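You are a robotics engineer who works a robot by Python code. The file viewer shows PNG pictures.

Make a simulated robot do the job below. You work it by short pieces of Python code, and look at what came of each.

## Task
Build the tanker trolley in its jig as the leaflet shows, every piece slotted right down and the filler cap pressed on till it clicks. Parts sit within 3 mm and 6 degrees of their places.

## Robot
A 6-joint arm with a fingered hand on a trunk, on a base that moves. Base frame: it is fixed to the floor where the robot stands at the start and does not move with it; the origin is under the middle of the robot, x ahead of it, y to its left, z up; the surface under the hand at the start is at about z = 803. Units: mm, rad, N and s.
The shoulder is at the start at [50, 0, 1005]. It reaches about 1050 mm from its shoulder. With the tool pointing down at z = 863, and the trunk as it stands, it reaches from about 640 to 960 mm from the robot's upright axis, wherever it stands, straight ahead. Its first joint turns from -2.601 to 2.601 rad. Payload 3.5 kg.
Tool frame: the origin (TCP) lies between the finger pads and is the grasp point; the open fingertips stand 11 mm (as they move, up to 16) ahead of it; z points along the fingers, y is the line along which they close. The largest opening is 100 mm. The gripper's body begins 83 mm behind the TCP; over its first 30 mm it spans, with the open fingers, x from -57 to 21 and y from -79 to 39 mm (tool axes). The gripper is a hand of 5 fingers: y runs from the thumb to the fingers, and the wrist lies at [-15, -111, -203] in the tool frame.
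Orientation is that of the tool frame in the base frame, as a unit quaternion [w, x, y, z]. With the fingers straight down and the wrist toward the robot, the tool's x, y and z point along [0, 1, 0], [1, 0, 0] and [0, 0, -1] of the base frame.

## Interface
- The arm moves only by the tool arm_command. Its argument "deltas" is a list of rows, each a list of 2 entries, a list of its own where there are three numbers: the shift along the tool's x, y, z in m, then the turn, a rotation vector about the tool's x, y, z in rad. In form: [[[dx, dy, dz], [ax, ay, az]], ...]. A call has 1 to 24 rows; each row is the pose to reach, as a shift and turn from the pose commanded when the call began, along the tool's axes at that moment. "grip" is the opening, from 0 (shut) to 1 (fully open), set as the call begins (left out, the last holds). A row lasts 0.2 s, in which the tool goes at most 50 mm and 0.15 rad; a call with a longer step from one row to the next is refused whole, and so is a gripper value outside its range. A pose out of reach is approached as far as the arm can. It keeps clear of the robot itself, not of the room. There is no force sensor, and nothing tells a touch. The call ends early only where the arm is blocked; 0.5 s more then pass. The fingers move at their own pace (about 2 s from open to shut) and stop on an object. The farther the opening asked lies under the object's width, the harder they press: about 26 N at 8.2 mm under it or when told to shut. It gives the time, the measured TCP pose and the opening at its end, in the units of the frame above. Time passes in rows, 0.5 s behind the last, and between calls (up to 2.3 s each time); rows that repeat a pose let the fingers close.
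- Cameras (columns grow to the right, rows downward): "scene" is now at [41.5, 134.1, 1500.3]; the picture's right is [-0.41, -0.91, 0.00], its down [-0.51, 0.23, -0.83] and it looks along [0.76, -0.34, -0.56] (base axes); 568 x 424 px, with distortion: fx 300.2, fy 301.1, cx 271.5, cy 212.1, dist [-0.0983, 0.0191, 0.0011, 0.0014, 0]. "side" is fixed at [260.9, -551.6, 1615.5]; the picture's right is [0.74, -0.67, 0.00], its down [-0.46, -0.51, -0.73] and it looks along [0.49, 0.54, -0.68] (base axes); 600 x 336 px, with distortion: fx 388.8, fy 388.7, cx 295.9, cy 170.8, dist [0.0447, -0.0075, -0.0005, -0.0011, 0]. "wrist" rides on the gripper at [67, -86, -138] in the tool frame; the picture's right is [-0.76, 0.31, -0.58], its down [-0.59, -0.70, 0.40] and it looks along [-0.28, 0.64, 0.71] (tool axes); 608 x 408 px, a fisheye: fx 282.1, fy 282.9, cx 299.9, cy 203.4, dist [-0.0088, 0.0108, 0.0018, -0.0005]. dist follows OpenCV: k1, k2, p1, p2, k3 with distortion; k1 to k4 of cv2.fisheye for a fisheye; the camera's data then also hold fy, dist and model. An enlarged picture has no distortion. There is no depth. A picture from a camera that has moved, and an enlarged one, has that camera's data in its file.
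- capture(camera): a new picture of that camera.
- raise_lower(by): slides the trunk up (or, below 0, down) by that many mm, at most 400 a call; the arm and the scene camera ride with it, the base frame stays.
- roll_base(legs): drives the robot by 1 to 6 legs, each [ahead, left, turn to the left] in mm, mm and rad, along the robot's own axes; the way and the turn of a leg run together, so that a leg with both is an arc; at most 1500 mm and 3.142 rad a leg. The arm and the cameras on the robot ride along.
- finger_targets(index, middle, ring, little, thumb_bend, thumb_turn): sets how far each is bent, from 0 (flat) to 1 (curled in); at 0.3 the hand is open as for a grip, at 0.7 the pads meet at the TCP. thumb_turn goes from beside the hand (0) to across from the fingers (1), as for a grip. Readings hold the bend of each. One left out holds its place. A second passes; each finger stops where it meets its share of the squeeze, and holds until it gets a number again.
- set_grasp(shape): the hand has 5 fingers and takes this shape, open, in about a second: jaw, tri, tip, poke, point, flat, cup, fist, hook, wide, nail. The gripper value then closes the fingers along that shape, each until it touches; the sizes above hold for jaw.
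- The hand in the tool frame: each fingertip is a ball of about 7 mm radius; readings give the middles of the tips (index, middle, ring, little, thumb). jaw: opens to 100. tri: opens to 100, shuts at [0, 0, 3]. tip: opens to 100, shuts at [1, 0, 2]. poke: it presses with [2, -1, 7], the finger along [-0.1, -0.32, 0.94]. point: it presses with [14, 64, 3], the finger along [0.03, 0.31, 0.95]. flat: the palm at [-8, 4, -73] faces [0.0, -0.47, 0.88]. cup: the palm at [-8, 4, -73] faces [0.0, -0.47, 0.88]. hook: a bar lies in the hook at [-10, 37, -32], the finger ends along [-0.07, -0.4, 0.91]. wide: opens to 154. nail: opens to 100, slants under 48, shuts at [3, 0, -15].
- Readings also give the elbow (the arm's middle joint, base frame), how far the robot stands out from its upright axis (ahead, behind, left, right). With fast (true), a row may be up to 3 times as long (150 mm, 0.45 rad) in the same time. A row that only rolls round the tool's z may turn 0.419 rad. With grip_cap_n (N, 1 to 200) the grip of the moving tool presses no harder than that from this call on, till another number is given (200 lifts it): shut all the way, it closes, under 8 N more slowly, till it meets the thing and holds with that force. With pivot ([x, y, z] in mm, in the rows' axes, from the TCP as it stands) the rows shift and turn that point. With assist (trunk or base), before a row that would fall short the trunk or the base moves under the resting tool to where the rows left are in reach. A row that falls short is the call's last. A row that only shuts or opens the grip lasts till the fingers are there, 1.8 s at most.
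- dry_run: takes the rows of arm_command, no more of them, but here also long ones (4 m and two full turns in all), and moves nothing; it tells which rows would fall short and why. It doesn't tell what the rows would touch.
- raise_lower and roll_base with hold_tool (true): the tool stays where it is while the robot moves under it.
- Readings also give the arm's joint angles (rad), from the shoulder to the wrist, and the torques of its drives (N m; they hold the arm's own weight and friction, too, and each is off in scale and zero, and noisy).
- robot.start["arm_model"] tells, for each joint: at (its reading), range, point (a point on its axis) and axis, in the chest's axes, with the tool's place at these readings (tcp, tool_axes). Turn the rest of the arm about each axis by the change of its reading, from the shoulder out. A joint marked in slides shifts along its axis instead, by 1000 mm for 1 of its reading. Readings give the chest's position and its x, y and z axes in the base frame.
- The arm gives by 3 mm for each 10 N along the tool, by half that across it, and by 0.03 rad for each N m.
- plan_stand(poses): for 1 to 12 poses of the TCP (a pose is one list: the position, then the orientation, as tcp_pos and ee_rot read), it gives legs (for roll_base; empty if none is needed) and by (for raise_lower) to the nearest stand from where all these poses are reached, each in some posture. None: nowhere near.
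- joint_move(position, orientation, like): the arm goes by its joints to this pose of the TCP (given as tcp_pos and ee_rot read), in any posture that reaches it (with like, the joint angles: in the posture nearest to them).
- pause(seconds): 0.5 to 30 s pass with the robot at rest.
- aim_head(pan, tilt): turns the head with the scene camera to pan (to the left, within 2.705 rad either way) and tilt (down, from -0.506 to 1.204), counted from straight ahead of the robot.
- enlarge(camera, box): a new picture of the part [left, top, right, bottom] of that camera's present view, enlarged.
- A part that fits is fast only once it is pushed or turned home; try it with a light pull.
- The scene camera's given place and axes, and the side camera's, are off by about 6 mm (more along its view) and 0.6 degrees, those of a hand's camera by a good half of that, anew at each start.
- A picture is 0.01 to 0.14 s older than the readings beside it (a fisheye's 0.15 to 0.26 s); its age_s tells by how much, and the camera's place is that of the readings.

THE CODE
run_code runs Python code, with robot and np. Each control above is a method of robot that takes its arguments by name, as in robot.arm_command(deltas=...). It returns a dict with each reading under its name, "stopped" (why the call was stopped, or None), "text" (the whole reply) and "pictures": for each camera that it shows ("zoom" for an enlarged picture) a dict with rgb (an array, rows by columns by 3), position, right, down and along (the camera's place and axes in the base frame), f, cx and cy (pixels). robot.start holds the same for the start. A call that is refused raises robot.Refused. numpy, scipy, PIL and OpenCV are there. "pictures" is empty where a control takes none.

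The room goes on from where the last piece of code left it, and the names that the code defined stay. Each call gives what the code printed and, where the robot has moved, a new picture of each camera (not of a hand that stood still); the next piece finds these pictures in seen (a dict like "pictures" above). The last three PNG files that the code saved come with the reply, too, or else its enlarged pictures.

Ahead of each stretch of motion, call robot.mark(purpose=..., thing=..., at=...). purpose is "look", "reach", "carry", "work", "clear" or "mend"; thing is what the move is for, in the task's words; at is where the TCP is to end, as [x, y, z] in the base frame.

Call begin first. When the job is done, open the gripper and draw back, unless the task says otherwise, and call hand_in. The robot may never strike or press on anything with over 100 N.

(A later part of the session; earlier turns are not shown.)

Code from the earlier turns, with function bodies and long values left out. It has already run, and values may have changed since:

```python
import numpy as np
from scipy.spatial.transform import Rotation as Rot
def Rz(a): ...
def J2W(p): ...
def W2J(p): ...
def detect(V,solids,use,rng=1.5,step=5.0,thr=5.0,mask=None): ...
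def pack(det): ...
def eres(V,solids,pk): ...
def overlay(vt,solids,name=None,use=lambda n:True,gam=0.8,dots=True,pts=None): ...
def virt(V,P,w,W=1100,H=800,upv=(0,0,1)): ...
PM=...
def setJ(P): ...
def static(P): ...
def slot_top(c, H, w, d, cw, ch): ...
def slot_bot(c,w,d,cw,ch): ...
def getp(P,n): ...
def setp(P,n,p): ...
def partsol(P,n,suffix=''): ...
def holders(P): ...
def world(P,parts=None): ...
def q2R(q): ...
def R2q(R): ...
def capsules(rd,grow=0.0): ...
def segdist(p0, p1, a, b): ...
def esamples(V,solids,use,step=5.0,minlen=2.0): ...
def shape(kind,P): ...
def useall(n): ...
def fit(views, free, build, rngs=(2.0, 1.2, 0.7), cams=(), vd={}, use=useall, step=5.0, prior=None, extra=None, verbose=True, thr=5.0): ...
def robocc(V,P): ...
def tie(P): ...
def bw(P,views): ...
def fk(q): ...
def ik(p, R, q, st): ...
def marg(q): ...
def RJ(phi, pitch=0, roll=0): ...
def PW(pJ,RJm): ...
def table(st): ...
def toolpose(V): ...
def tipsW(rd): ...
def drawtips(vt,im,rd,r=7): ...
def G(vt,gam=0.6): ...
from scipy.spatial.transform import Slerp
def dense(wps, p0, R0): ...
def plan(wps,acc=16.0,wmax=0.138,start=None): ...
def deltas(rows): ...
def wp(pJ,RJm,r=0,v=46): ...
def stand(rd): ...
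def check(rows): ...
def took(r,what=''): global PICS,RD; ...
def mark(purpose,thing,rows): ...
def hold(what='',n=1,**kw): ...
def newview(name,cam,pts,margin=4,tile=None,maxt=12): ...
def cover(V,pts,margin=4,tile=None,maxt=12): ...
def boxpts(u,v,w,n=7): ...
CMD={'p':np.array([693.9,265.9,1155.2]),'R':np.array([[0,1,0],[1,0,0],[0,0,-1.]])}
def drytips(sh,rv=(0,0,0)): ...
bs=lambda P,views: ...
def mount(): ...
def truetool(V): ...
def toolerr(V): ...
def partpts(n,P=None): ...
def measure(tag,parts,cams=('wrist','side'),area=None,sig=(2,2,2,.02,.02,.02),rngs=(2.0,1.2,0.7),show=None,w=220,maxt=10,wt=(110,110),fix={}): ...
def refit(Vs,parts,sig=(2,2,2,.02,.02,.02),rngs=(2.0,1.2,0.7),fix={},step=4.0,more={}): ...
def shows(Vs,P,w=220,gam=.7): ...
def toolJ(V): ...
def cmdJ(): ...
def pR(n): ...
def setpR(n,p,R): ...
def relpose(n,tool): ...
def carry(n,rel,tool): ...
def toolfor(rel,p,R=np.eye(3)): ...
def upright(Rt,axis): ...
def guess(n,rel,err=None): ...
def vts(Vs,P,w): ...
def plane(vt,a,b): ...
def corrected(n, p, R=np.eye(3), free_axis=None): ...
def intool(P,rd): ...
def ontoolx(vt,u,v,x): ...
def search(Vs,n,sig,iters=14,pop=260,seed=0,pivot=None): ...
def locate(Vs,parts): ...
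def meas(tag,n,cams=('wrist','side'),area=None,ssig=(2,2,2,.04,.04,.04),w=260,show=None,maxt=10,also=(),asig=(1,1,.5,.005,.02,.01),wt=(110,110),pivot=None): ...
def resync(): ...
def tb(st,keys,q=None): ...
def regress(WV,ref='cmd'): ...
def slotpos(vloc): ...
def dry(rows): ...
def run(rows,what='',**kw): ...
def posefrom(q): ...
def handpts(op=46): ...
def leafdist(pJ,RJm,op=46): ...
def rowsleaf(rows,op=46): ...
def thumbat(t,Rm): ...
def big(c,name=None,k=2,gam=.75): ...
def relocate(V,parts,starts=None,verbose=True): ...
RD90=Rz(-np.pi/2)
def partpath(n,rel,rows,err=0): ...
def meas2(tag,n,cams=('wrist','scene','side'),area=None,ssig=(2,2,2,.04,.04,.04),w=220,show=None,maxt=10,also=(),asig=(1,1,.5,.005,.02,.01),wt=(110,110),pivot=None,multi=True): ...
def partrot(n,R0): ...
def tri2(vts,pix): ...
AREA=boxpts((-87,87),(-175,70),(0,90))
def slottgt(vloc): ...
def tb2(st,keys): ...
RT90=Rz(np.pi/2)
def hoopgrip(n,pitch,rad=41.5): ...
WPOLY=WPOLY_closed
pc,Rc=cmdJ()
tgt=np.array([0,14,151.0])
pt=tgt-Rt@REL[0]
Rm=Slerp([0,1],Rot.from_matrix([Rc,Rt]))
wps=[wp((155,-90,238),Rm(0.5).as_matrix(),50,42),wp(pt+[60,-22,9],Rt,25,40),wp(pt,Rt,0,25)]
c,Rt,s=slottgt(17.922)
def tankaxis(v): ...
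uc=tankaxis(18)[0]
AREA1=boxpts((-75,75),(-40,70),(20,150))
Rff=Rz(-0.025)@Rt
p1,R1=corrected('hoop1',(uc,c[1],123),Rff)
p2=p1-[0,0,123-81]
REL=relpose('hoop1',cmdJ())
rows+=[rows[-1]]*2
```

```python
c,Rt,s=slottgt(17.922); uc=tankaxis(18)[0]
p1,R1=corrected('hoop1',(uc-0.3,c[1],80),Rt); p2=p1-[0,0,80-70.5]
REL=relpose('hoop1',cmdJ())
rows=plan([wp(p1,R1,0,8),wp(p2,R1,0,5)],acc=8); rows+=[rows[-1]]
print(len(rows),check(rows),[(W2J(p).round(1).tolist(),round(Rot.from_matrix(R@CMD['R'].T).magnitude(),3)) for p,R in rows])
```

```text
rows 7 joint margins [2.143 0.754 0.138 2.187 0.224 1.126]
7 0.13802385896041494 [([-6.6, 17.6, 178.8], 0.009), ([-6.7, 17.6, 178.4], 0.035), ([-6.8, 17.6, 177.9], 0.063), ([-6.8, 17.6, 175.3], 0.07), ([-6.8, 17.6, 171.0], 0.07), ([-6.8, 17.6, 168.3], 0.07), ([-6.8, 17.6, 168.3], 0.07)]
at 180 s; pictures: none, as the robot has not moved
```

```python
rows+=[rows[-1]]
r=run(rows,'hoop 1 into slots')
carry('hoop1',REL,cmdJ())
Vs=meas2('hoop1in3','hoop1',cams=('wrist','side'),area=AREA1,ssig=(2,3,3,.04,.03,.06),also=('tank','rail1','rail2'),w=180,show=J2W(np.array([0,14,105.])),multi=False); print(slottgt(17.922)[2].round(2))
```

```text
hoop 1 into slots t 181.6 stopped None | J [ -6.6  16.2 170.6] err [ 0.1 -1.4  2.2] [-0.0014  0.     -0.0027] grip 6.6 chest z 1134.0
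   tips [[8.5, 10.2, 2.1], [-12.6, 3.2, 3.9], [-22.9, -19.9, -54.9], [-31.7, -17.6, -62.9], [-0.3, -8.7, 2.8]] 
   torq [0.5, 13.41, -0.46, 2.65, 0.03, 0.02, -0.01] q [-0.417, 1.644, 0.0, 0.134, -0.675, -1.731, 1.838]
search [np.float64(0.776), np.float64(0.776), np.float64(0.775), np.float64(0.77)] [-2.116  0.616  3.711  0.074 -0.022 -0.109]
hoop1in3_wrist n 1825 med|r| 0.6 in 0.72 d [ 0.1864 -2.6137  1.3881  0.0039  0.0005  0.0012]
hoop1in3_side n 1807 med|r| 0.49 in 0.8 d [ 0.0376 -0.0245  0.0404  0.      0.      0.    ]
hoop1 [-1.11 23.03 74.63] [ 0.0731 -0.0229 -0.1124] sd [0.09, 0.13, 0.13, 0.0019, 0.0018, 0.0024] [148, 159]
tank [  0.2  -59.08  70.63] [-0.0042 -0.0241  1.5813] sd [0.16, 0.21, 0.14, 0.0028, 0.0035, 0.0008] [91, 77]
rail1 [35.64  0.41 24.34] [-0.005  -0.007   0.0056] sd [0.08, 0.15, 0.32, 0.0026, 0.002, 0.0006] [100, 37]
rail2 [-35.55   1.49  24.2 ] [0.0005 0.0078 0.0009] sd [0.11, 0.19, 0.2, 0.0027, 0.0028, 0.0008] [43, 80]
true tool [ -7.21  15.33 170.6 ] minus cmd [-0.43 -2.23  2.29] [-0.0006  0.0011 -0.0026]
[[-35.21  19.39  70.33]
 [ 35.21  18.55  70.37]]
at 182 s; pictures: scene, wrist, side, a.png, b.png
```

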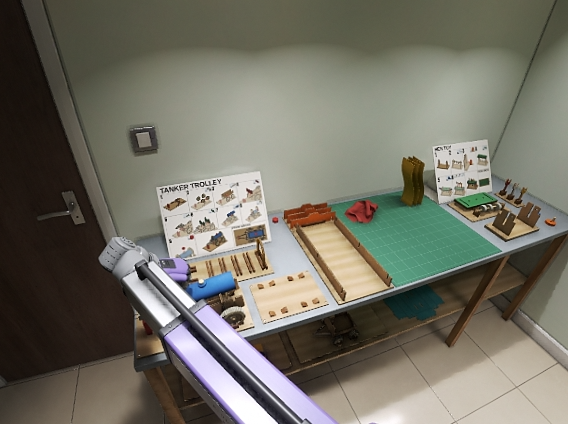

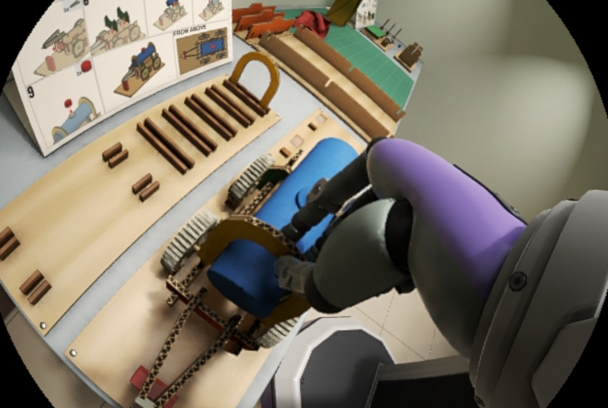

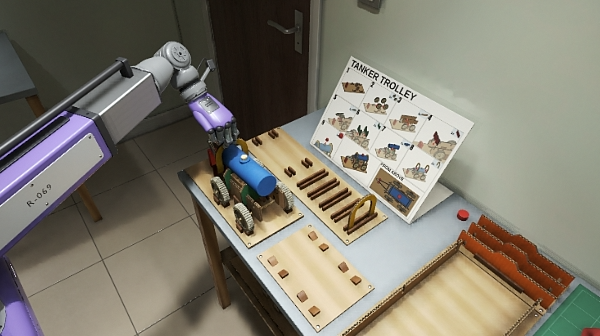

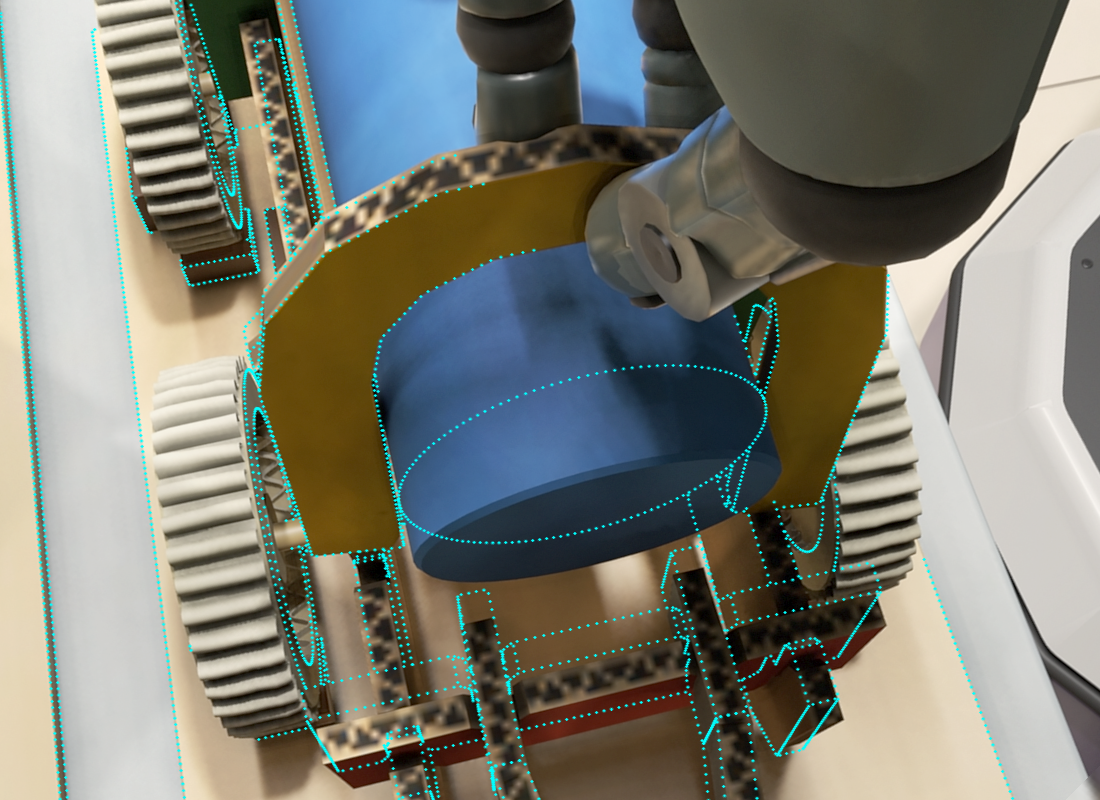

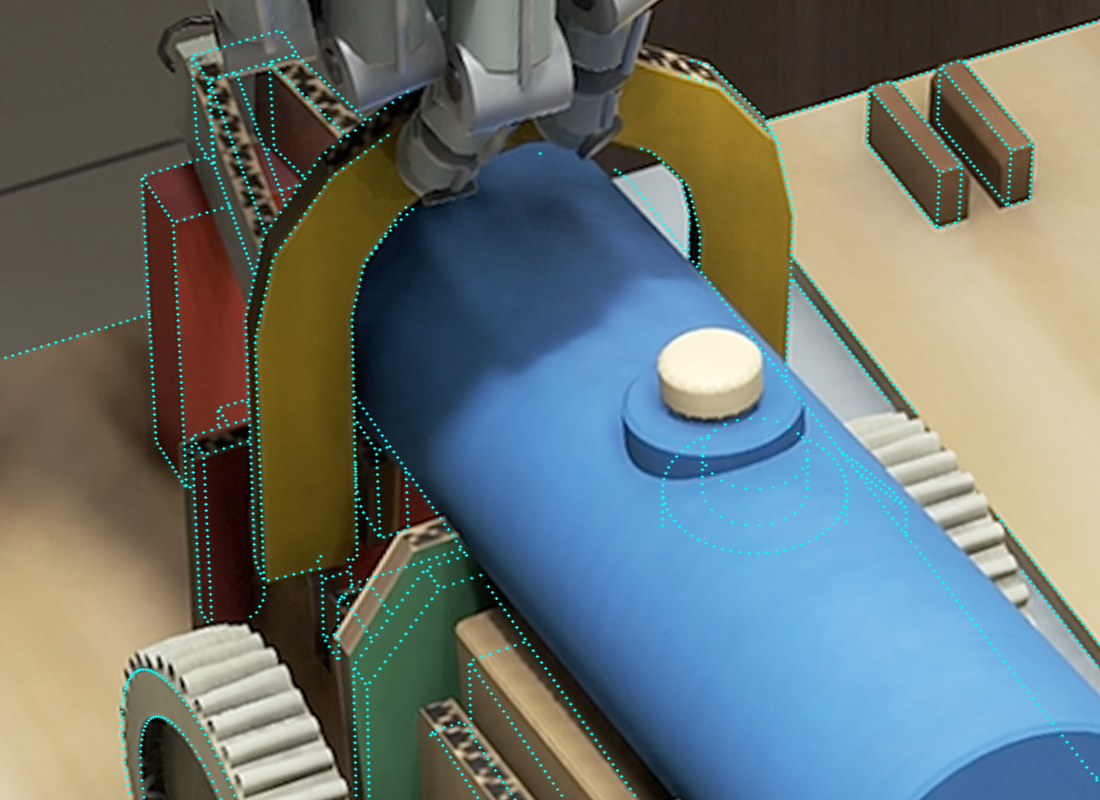

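```python
ALL=boxpts((-87,87),(-175,170),(0,170))
Vm=[]
for c_ in ('side','scene','wrist'):
    V=newview('mis_'+c_,c_,ALL,tile=(110,110) if c_=='wrist' else None,maxt=12,margin=8); Vm.append(V)
    if c_=='wrist': V.poly=WPOLY; V.d=Vs[0].d.copy()
for V,nm in zip(Vm,'abc'):
    vt=virt(V,J2W(np.array([0,-30,90.])),330); overlay(vt,{k:v for k,v in world(PM).items() if k.split(':')[0] in('ws1','ws2')},nm+'.png',use=useall,gam=.7)
print(list(world(PM).keys())[:60])
```

```text
['jig', 'red', 'guide-1-1', 'stop-1-1', 'chock-1-1-1', 'chock-1-11', 'guide-11', 'stop-11', 'chock-11-1', 'chock-111', 'guide1-1', 'stop1-1', 'chock1-1-1', 'chock1-11', 'guide11', 'stop11', 'chock11-1', 'chock111', 'rack', 'wrack', 'leaf', 'hold0-1', 'hold01', 'hold1-1', 'hold11', 'hold2-1', 'hold21', 'hold3-1', 'hold31', 'hold4-1', 'hold41', 'rhold00-1', 'rhold001', 'rhold01-1', 'rhold011', 'rhold10-1', 'rhold101', 'rhold11-1', 'rhold111', 'rail1:', 'rail2:', 'cross:', 'sad1:', 'sad2:', 'hoop1:', 'hoop2:', 'ws1:axle', 'ws1:wa', 'ws1:wb', 'ws1:ro-1', 'ws1:ri-1', 'ws1:ro1', 'ws1:ri1', 'ws2:axle', 'ws2:wa', 'ws2:wb', 'ws2:ro-1', 'ws2:ri-1', 'ws2:ro1', 'ws2:ri1']
at 182 s; pictures: a.png, b.png, c.png
```

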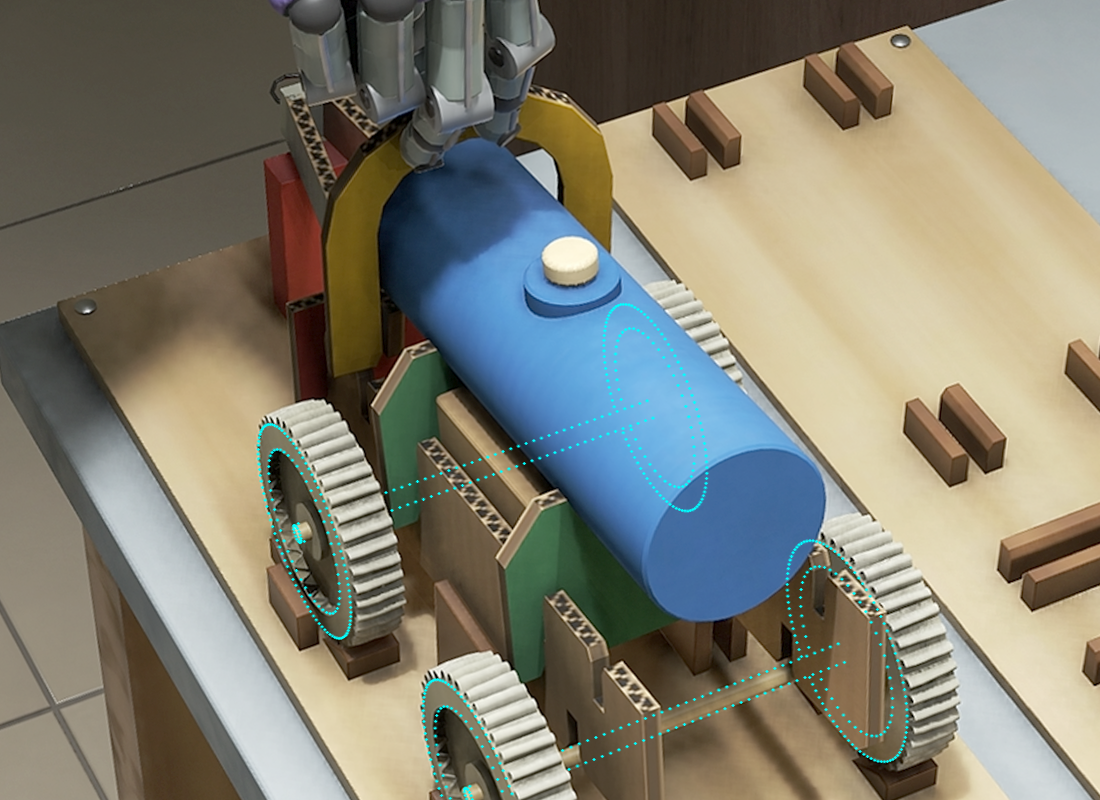

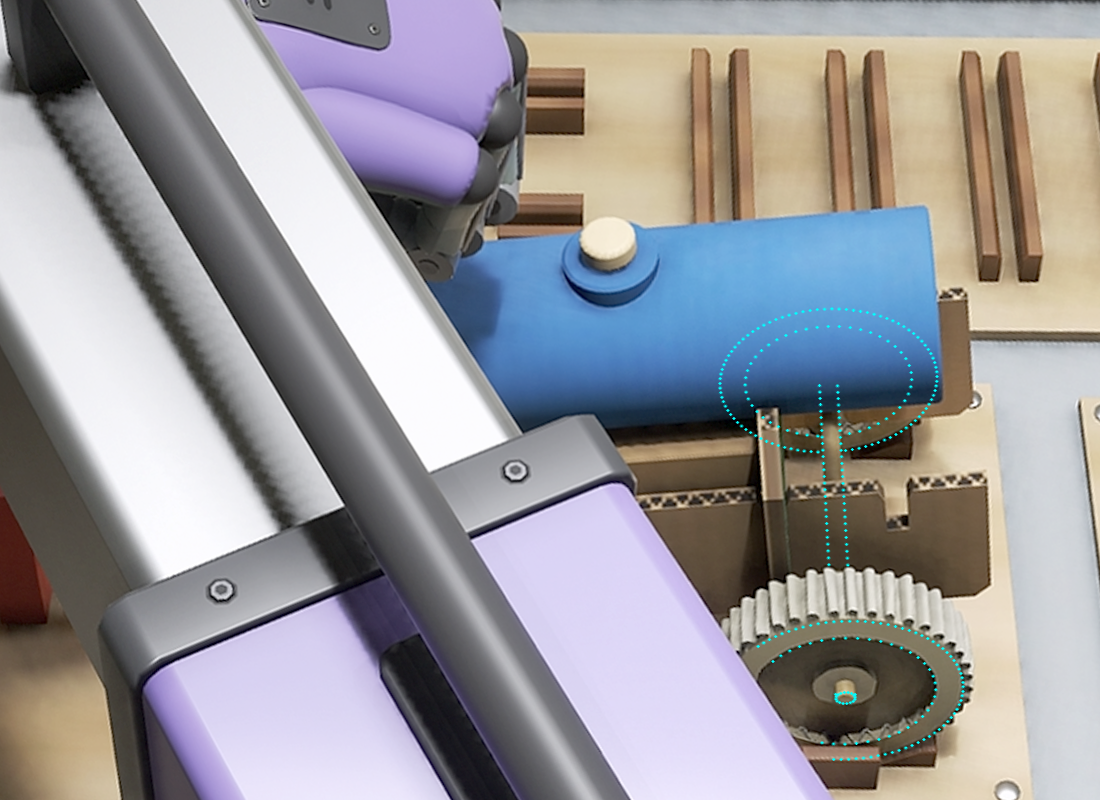

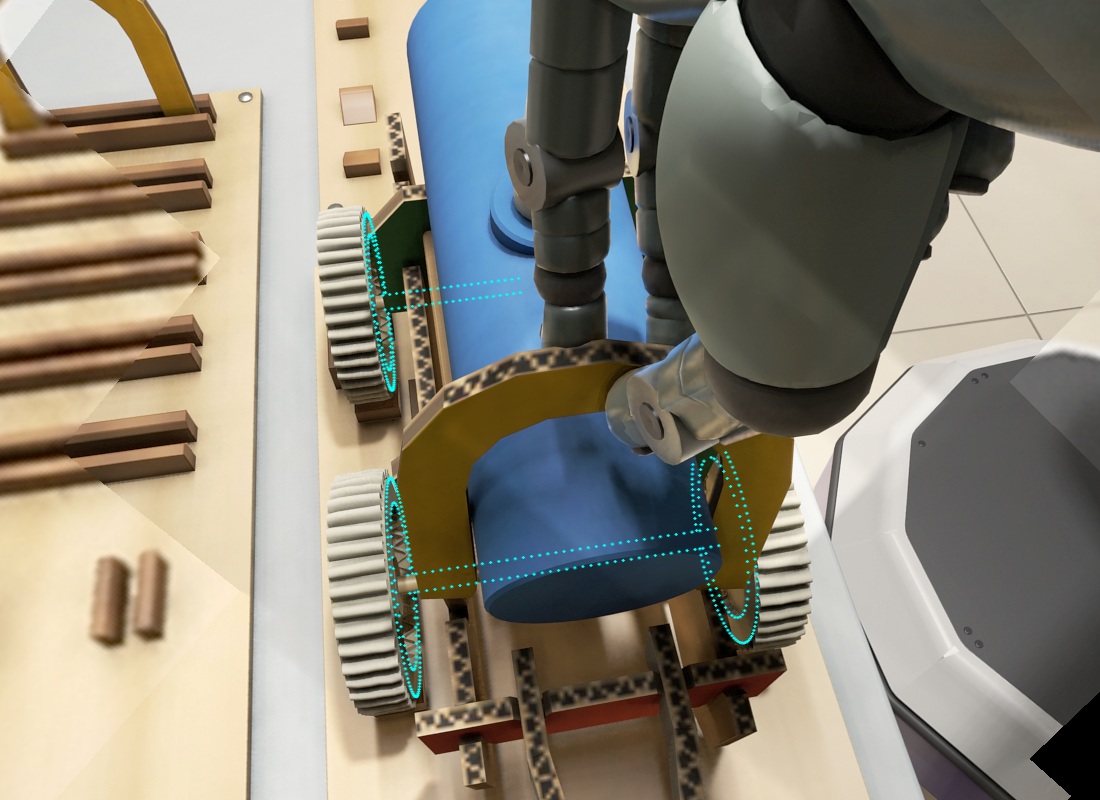

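```python
GOOD={'tank':(np.array([0.0,-59.5,70.55]),RT90),'rail1':(np.array([35.4,-0.1,24.0]),np.eye(3)),'rail2':(np.array([-35.8,0.4,24.1]),np.eye(3)),
      'sad1':(np.array([-0.2,-17.6,45.55]),np.eye(3)),'sad2':(np.array([0.3,-101.0,45.7]),np.eye(3)),'cross':(np.array([0.5,49.3,45.4]),np.eye(3)),'draw':(np.array([0.5,49.4,64.2]),RD90)}
def tilt(a):
    Ra=Rot.from_rotvec([-a,0,0]).as_matrix(); c0=np.array([0,0.2,38.7])
    for n,(p,R) in GOOD.items():
        if n=='draw': setpR(n,c0+Ra@(p-c0),Rot.from_rotvec([a*0.55,0,0]).as_matrix()@R)
        else: setpR(n,c0+Ra@(p-c0),Ra@R)
tilt(0.10)
locate(Vm,['tank','rail1','rail2','sad1','sad2','cross','draw','hoop1'])
search(Vm,'tank',(1,3,3,.03,.02,.01))
a=-partrot('tank',RT90)[0]; print('tilt',a); tilt(a)
refit(Vm,['tank','rail1','rail2','sad1','sad2','cross','draw','hoop1'],sig=(1.5,1.5,1.5,.02,.02,.02),rngs=(2,1.2,.7),step=3.0)
shows(Vm,J2W(np.array([0,-30,90.])),330)
for n in('rail1','rail2'):
    p,R=pR(n); print(n,'rear axle in rail frame',(R.T@(np.array([p[0],-119,38.6])-p)).round(1),'front',(R.T@(np.array([p[0],0.2,38.7])-p)).round(1))
p,R=pR('hoop1')
for n,sg in(('rail1',1),('rail2',-1)):
    q,Q=pR(n); print('leg',n,(Q.T@(p+R@np.array([sg*35.6,0,0])-q)).round(1))
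```

```text
search [np.float64(0.744), np.float64(0.744), np.float64(0.743), np.float64(0.743)] [-0.73   1.286  2.574 -0.014 -0.011  0.013]
tilt 0.1144
mis_side n 2956 med|r| 0.49 in 0.82 d [ 0.0353 -0.0366 -0.0293 -0.     -0.     -0.    ]
mis_scene n 2335 med|r| 0.29 in 0.91 d [ 0.2315  0.5326 -0.019   0.0002 -0.0001  0.0002]
mis_wrist n 2340 med|r| 0.74 in 0.7 d [ 0.2461 -2.064   1.6273  0.0028  0.0008  0.0001]
tank [ -0.05 -55.95  78.85] [-0.1119  0.0759  1.5802] sd [0.1, 0.1, 0.07, 0.0016, 0.0018, 0.0006] [256, 184, 139]
rail1 [35.15 -2.   23.58] [-0.1313  0.0137  0.0073] sd [0.09, 0.16, 0.3, 0.0024, 0.0016, 0.0005] [108, 43, 140]
rail2 [-35.93  -1.71  24.64] [-0.1186  0.0016  0.0069] sd [0.08, 0.11, 0.16, 0.0015, 0.0019, 0.0006] [195, 125, 35]
sad1 [ -0.12 -16.99  48.17] [-0.1175 -0.0119  0.0076] sd [0.31, 0.45, 0.38, 0.008, 0.0063, 0.0066] [60, 0, 14]
sad2 [  0.98 -99.21  58.43] [-0.1053 -0.0165  0.0061] sd [0.12, 0.12, 0.14, 0.0028, 0.0028, 0.0025] [71, 68, 46]
cross [-0.31 51.13 39.74] [-0.0876  0.0055  0.0085] sd [0.19, 0.1, 0.31, 0.0022, 0.0057, 0.0016] [36, 0, 109]
draw [-0.29 53.45 58.65] [ 0.0402  0.0757 -1.5624] sd [0.07, 0.1, 0.27, 0.0039, 0.0039, 0.0009] [114, 0, 241]
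hoop1 [-0.87 23.27 74.42] [ 0.073  -0.0253 -0.1156] sd [0.08, 0.12, 0.12, 0.0018, 0.0017, 0.0022] [160, 0, 163]
true tool [ -7.42  15.32 170.23] minus cmd [-0.64 -2.23  1.92] [-0.0014 -0.0003 -0.0027]
rail1 rear axle in rail frame [  -1.  -118.    -0.4] front [-0.2  0.2 15.3]
rail2 rear axle in rail frame [  -0.8 -118.1   -0. ] front [-0.   0.2 14.2]
leg rail1 [-1.3 14.2 53.9]
leg rail2 [-0.2 23.1 52.1]
at 182 s; pictures: a.png, b.png, c.png
```

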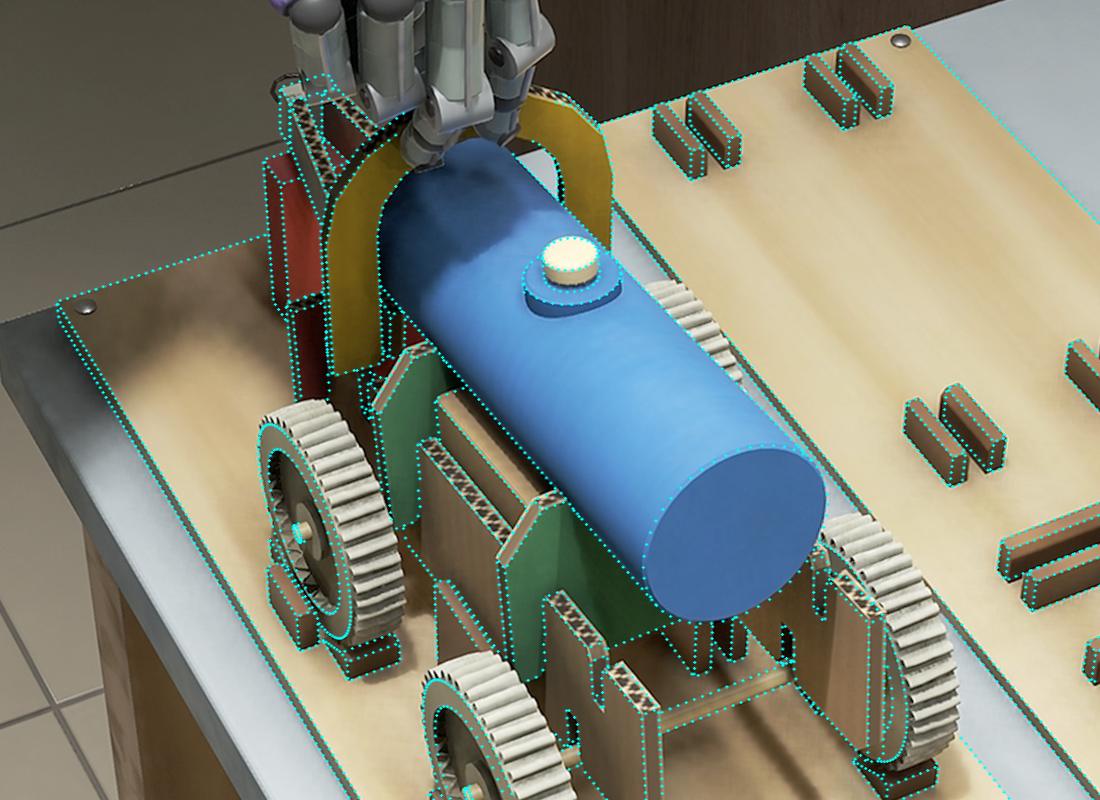

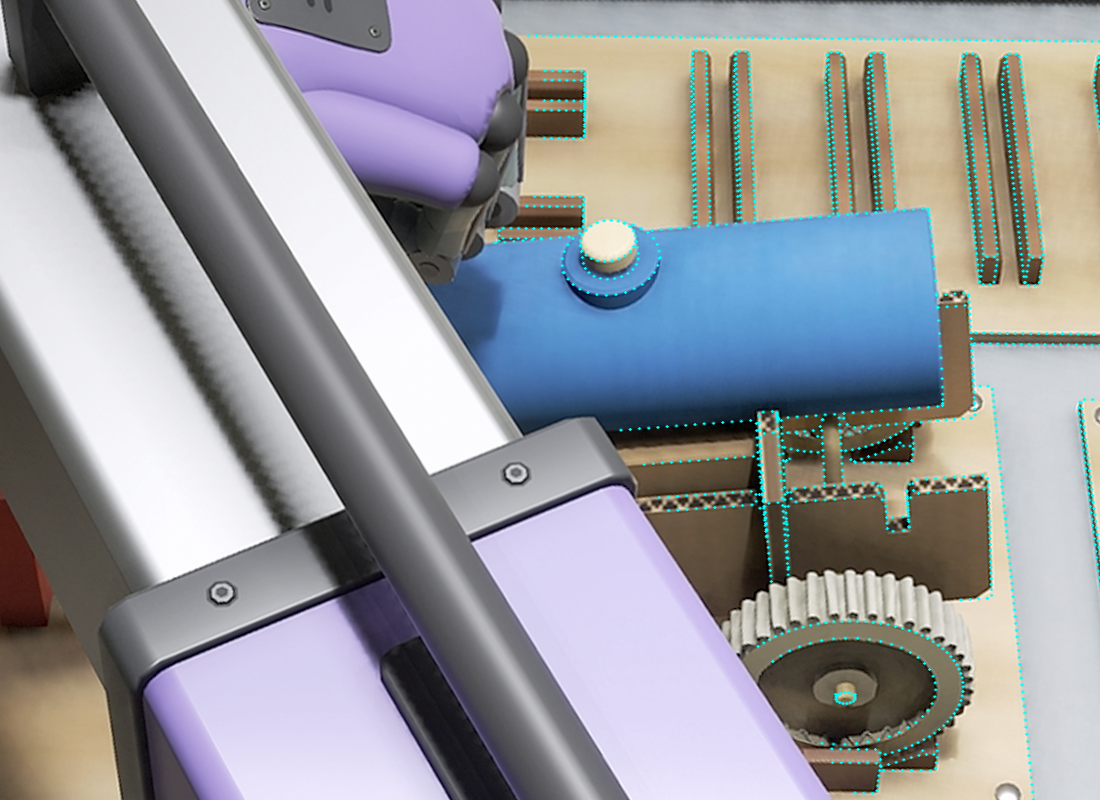

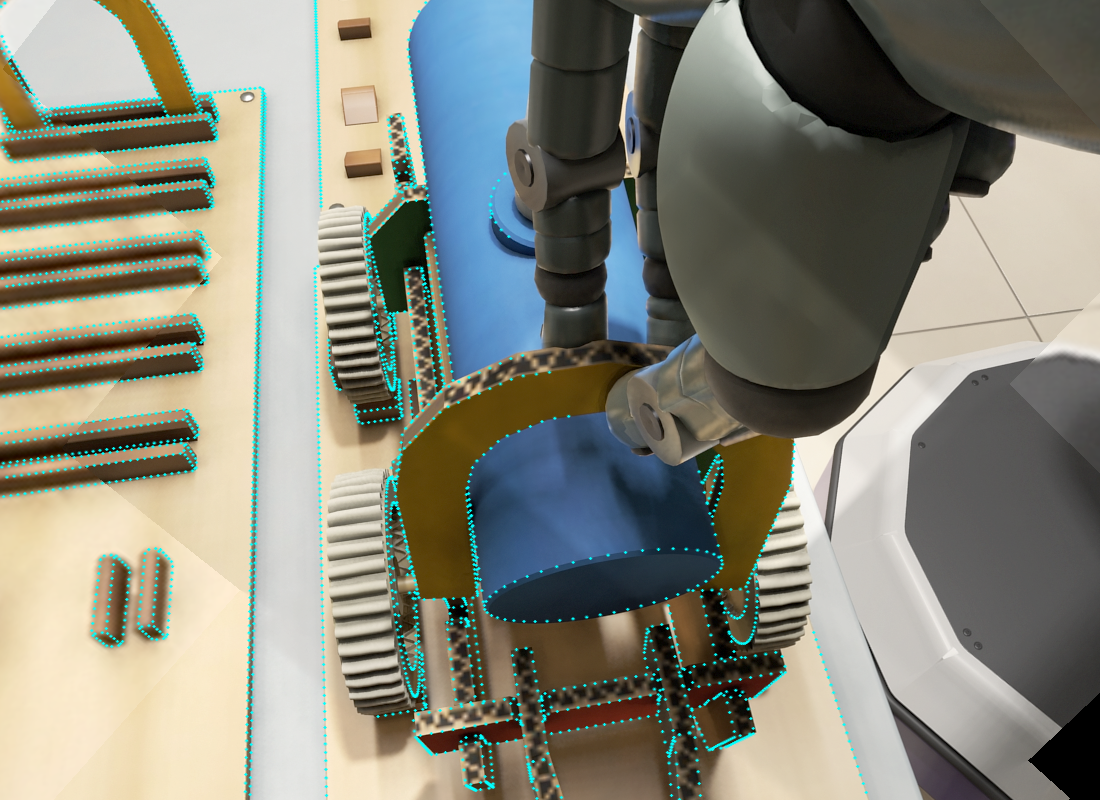

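```python
pc,Rc=cmdJ()
rows=[(J2W(pc+[0,0,dz]),CMD['R'].copy()) for dz in (1.2,2.4,3.6,4.8,6.2,7.8,7.8,7.8)]
mark('mend','yellow hoop',rows); r=run(rows,'raise hoop 1')
for n,(p,R) in GOOD.items(): setpR(n,p,R)
setpR('hoop1',np.array([-1,19,79.5]),Rot.from_rotvec([0.02,0,-0.06]).as_matrix())
Vs=meas2('hoop1up','hoop1',area=ALL,ssig=(2,4,2,.05,.03,.08),also=('tank','rail1','rail2','sad1','sad2','cross','draw'),asig=(1.5,1.5,1.5,.02,.02,.02),w=300,show=J2W(np.array([0,-30,95.])),multi=False,maxt=12); print(slottgt(17.922)[2].round(2),partrot('tank',RT90),partrot('draw',RD90))
```

```text
raise hoop 1 t 183.3 stopped None | J [ -7.8  17.8 175.7] err [-1.   0.3 -0.5] [-0.0036  0.0017 -0.0028] grip 5.4 chest z 1134.0
   tips [[8.2, 8.9, 1.4], [-9.4, 4.9, 3.9], [-22.9, -19.9, -54.9], [-31.7, -17.6, -62.9], [-0.4, -10.4, 2.5]] 
   torq [0.33, 17.19, -0.57, 2.33, -0.73, -0.07, 0.03] q [-0.417, 1.651, 0.0, 0.136, -0.675, -1.738, 1.833]
search [np.float64(0.759), np.float64(0.759), np.float64(0.759), np.float64(0.758)] [ 0.798  0.428 -0.694 -0.009 -0.03   0.047]
hoop1up_wrist n 2267 med|r| 0.67 in 0.74 d [ 0.1061 -1.9653  3.0671  0.0007 -0.0005 -0.0007]
hoop1up_scene n 2282 med|r| 0.28 in 0.92 d [ 0.0127  0.5828  0.0412  0.0001 -0.0002  0.0002]
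hoop1up_side n 2881 med|r| 0.47 in 0.84 d [ 0.0606 -0.0518 -0.0358 -0.      0.      0.    ]
hoop1 [ 2.5  19.72 78.11] [ 0.0153 -0.0353 -0.0202] sd [0.08, 0.11, 0.12, 0.0016, 0.0018, 0.0019] [160, 0, 169]
tank [  0.92 -58.91  70.69] [-0.0076 -0.0096  1.5595] sd [0.08, 0.09, 0.07, 0.0014, 0.0015, 0.0005] [152, 180, 268]
rail1 [36.27  0.45 24.14] [ 0.0013 -0.0003 -0.0067] sd [0.08, 0.13, 0.28, 0.0021, 0.0018, 0.0005] [124, 35, 97]
rail2 [-35.13   0.47  24.3 ] [ 0.0002  0.0089 -0.0065] sd [0.1, 0.09, 0.14, 0.0014, 0.002, 0.0005] [77, 109, 190]
sad1 [  0.87 -17.56  45.47] [-0.0049  0.0022 -0.0002] sd [0.24, 0.26, 0.34, 0.0062, 0.004, 0.0066] [1, 0, 77]
sad2 [  -0.26 -101.     45.78] [0.0007 0.004  0.0038] sd [0.1, 0.15, 0.13, 0.0032, 0.0025, 0.0025] [42, 44, 67]
cross [ 1.18 49.95 45.11] [-0.0019 -0.0021  0.0005] sd [0.15, 0.09, 0.21, 0.0022, 0.0046, 0.0016] [124, 0, 45]
draw [ 1.38 49.98 64.66] [-0.0104 -0.0024 -1.5737] sd [0.07, 0.09, 0.35, 0.0042, 0.0043, 0.0008] [249, 0, 109]
true tool [ -5.8   16.14 174.62] minus cmd [ 0.98 -1.41 -1.49] [-0.0013  0.0019 -0.0034]
[[-34.6   18.38  70.42]
 [ 36.37  18.32  70.28]] [ 0.0012 -0.011  -0.0113] [-0.0081  0.0051 -0.0029]
at 183 s; pictures: scene, wrist, side, a.png, b.png, c.png
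```

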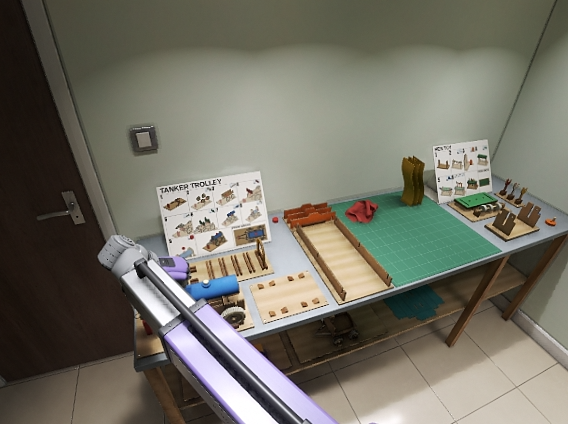

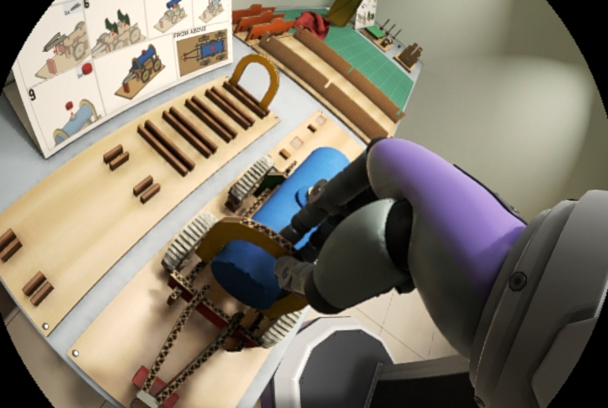

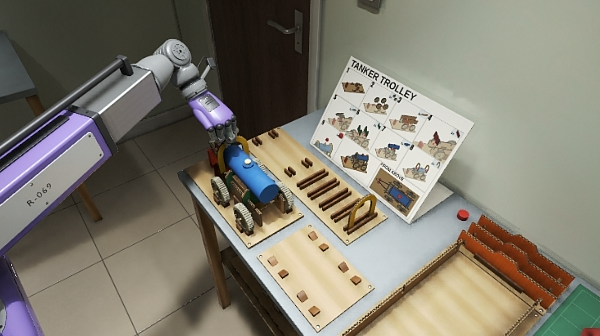

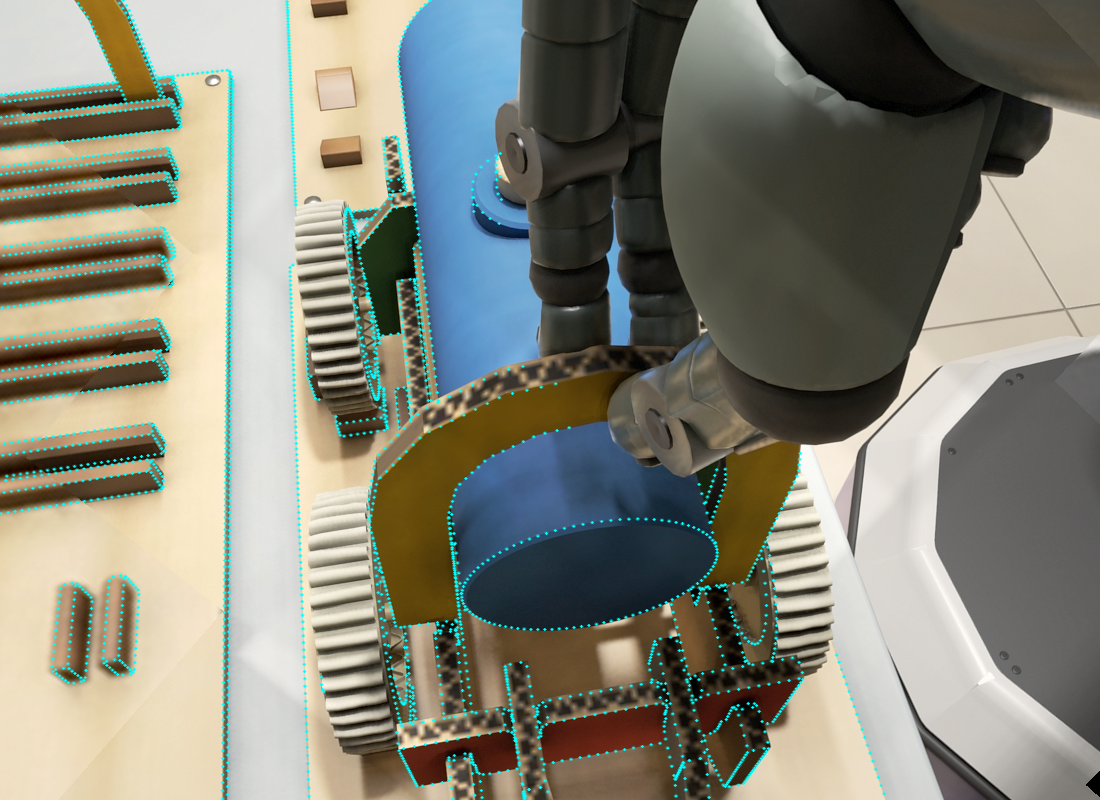

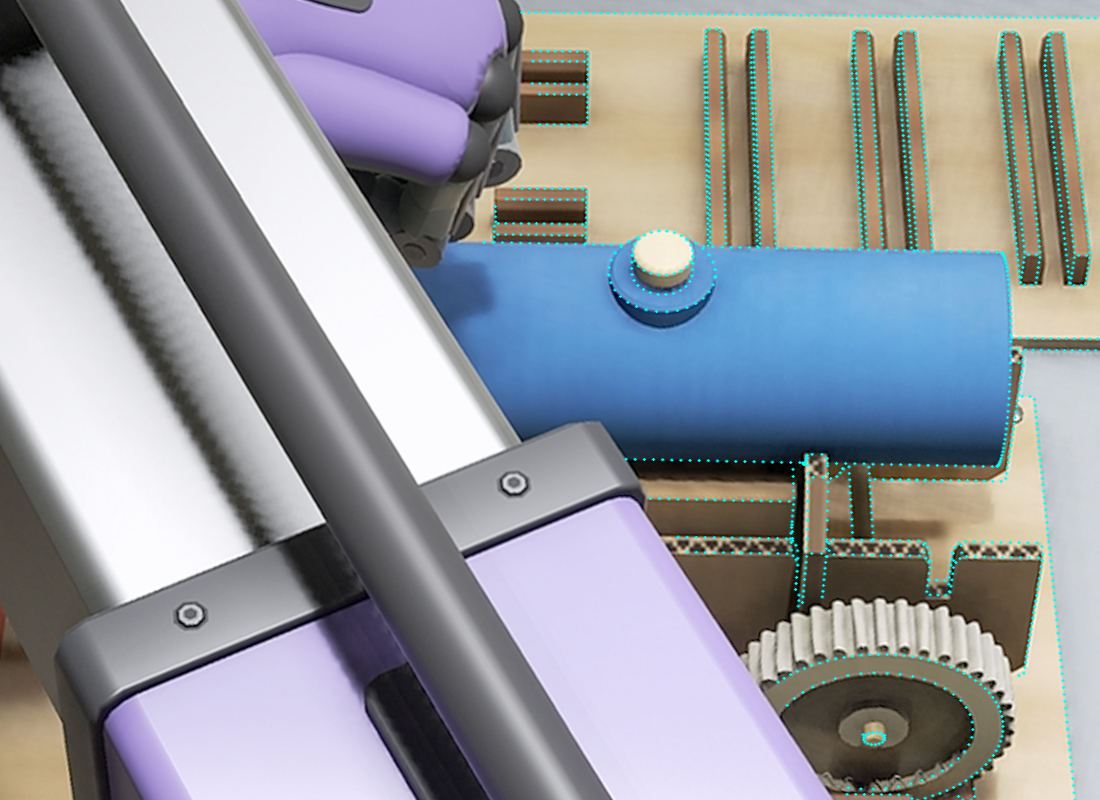

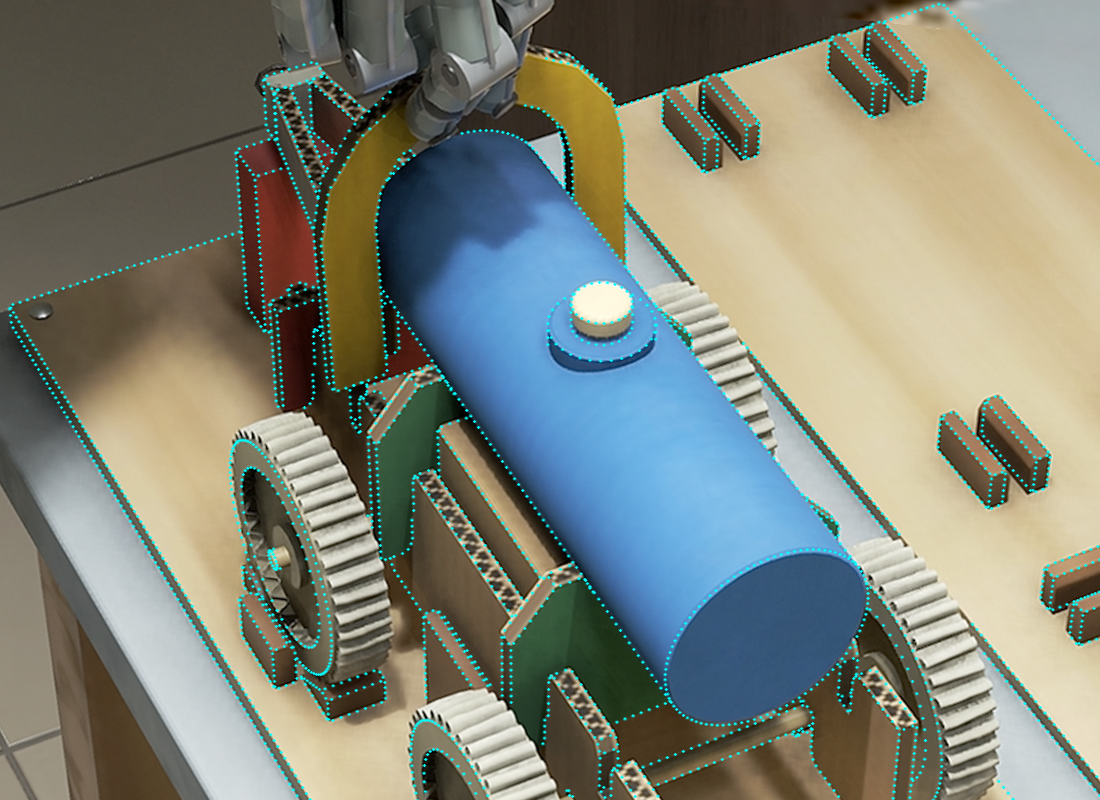

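```python
def legs(n,vloc):
    p,R=pR(n); s=slotpos(vloc)
    for k,sg in((0,-1),(1,1)):
        e=p+R@np.array([sg*35.6,0,0]); print('  leg',sg,e.round(2),'dv',round(e[1]-s[k][1],2))
legs('hoop1',17.922)
c,Rt,s=slottgt(17.922)
p1,R1=corrected('hoop1',(0.7,c[1],77.8),Rt); print(p1-cmdJ()[0])
REL=relpose('hoop1',cmdJ())
rows=plan([wp(p1,R1,0,5)],acc=8); rows+=[rows[-1]]*2
print(len(rows)); r=run(rows,'hoop 1 line up')
carry('hoop1',REL,cmdJ())
Vs=meas2('hoop1up2','hoop1',cams=('wrist','side'),area=AREA1,ssig=(2,3,2,.04,.03,.06),also=('tank','rail1','rail2'),w=180,show=J2W(np.array([0,14,110.])),multi=False); legs('hoop1',17.922)
```

```text
leg -1 [-33.07  20.45  76.85] dv 2.06
  leg 1 [38.07 18.99 79.36] dv 0.67
[ 1.69361027 -0.01656303 -0.01635896]
5
hoop 1 line up t 184.4 stopped None | J [ -4.3  19.1 175.4] err [ 0.8  1.6 -0.7] [-0.     -0.0007 -0.0047] grip 5.4 chest z 1134.1
   tips [[8.2, 8.9, 1.4], [-9.4, 4.9, 3.9], [-22.9, -19.9, -54.9], [-31.7, -17.6, -62.9], [-0.4, -10.4, 2.5]] 
   torq [0.1, 17.61, -0.57, 2.41, -0.71, -0.04, 0.1] q [-0.415, 1.651, 0.0, 0.141, -0.677, -1.756, 1.794]
search [np.float64(0.77), np.float64(0.77), np.float64(0.77), np.float64(0.77)] [-0.115  0.118  0.35  -0.     0.002  0.001]
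hoop1up2_wrist n 1983 med|r| 0.58 in 0.75 d [ 0.1085 -2.633   2.1737  0.0022  0.0004 -0.0002]
hoop1up2_side n 2343 med|r| 0.5 in 0.83 d [ 0.0664 -0.062   0.0079  0.      0.      0.0002]
hoop1 [ 0.5  18.33 78.16] [0.0009 0.0006 0.0024] sd [0.08, 0.11, 0.12, 0.0017, 0.0018, 0.0019] [151, 171]
tank [  1.01 -58.78  70.55] [-0.0088 -0.0105  1.5596] sd [0.09, 0.09, 0.07, 0.0016, 0.0018, 0.0006] [140, 267]
rail1 [36.78  0.38 24.17] [-0.0003 -0.0022 -0.0113] sd [0.07, 0.15, 0.25, 0.0019, 0.0015, 0.0005] [147, 92]
rail2 [-35.37   0.44  24.26] [-0.0006  0.013  -0.006 ] sd [0.11, 0.12, 0.13, 0.0014, 0.0022, 0.0005] [68, 190]
true tool [ -4.11  16.09 174.83] minus cmd [ 0.98 -1.45 -1.26] [ 0.0002  0.0005 -0.0049]
  leg -1 [-35.1   18.24  78.18] dv -0.15
  leg 1 [36.1  18.41 78.14] dv 0.1
at 184 s; pictures: scene, wrist, side, a.png, b.png
```

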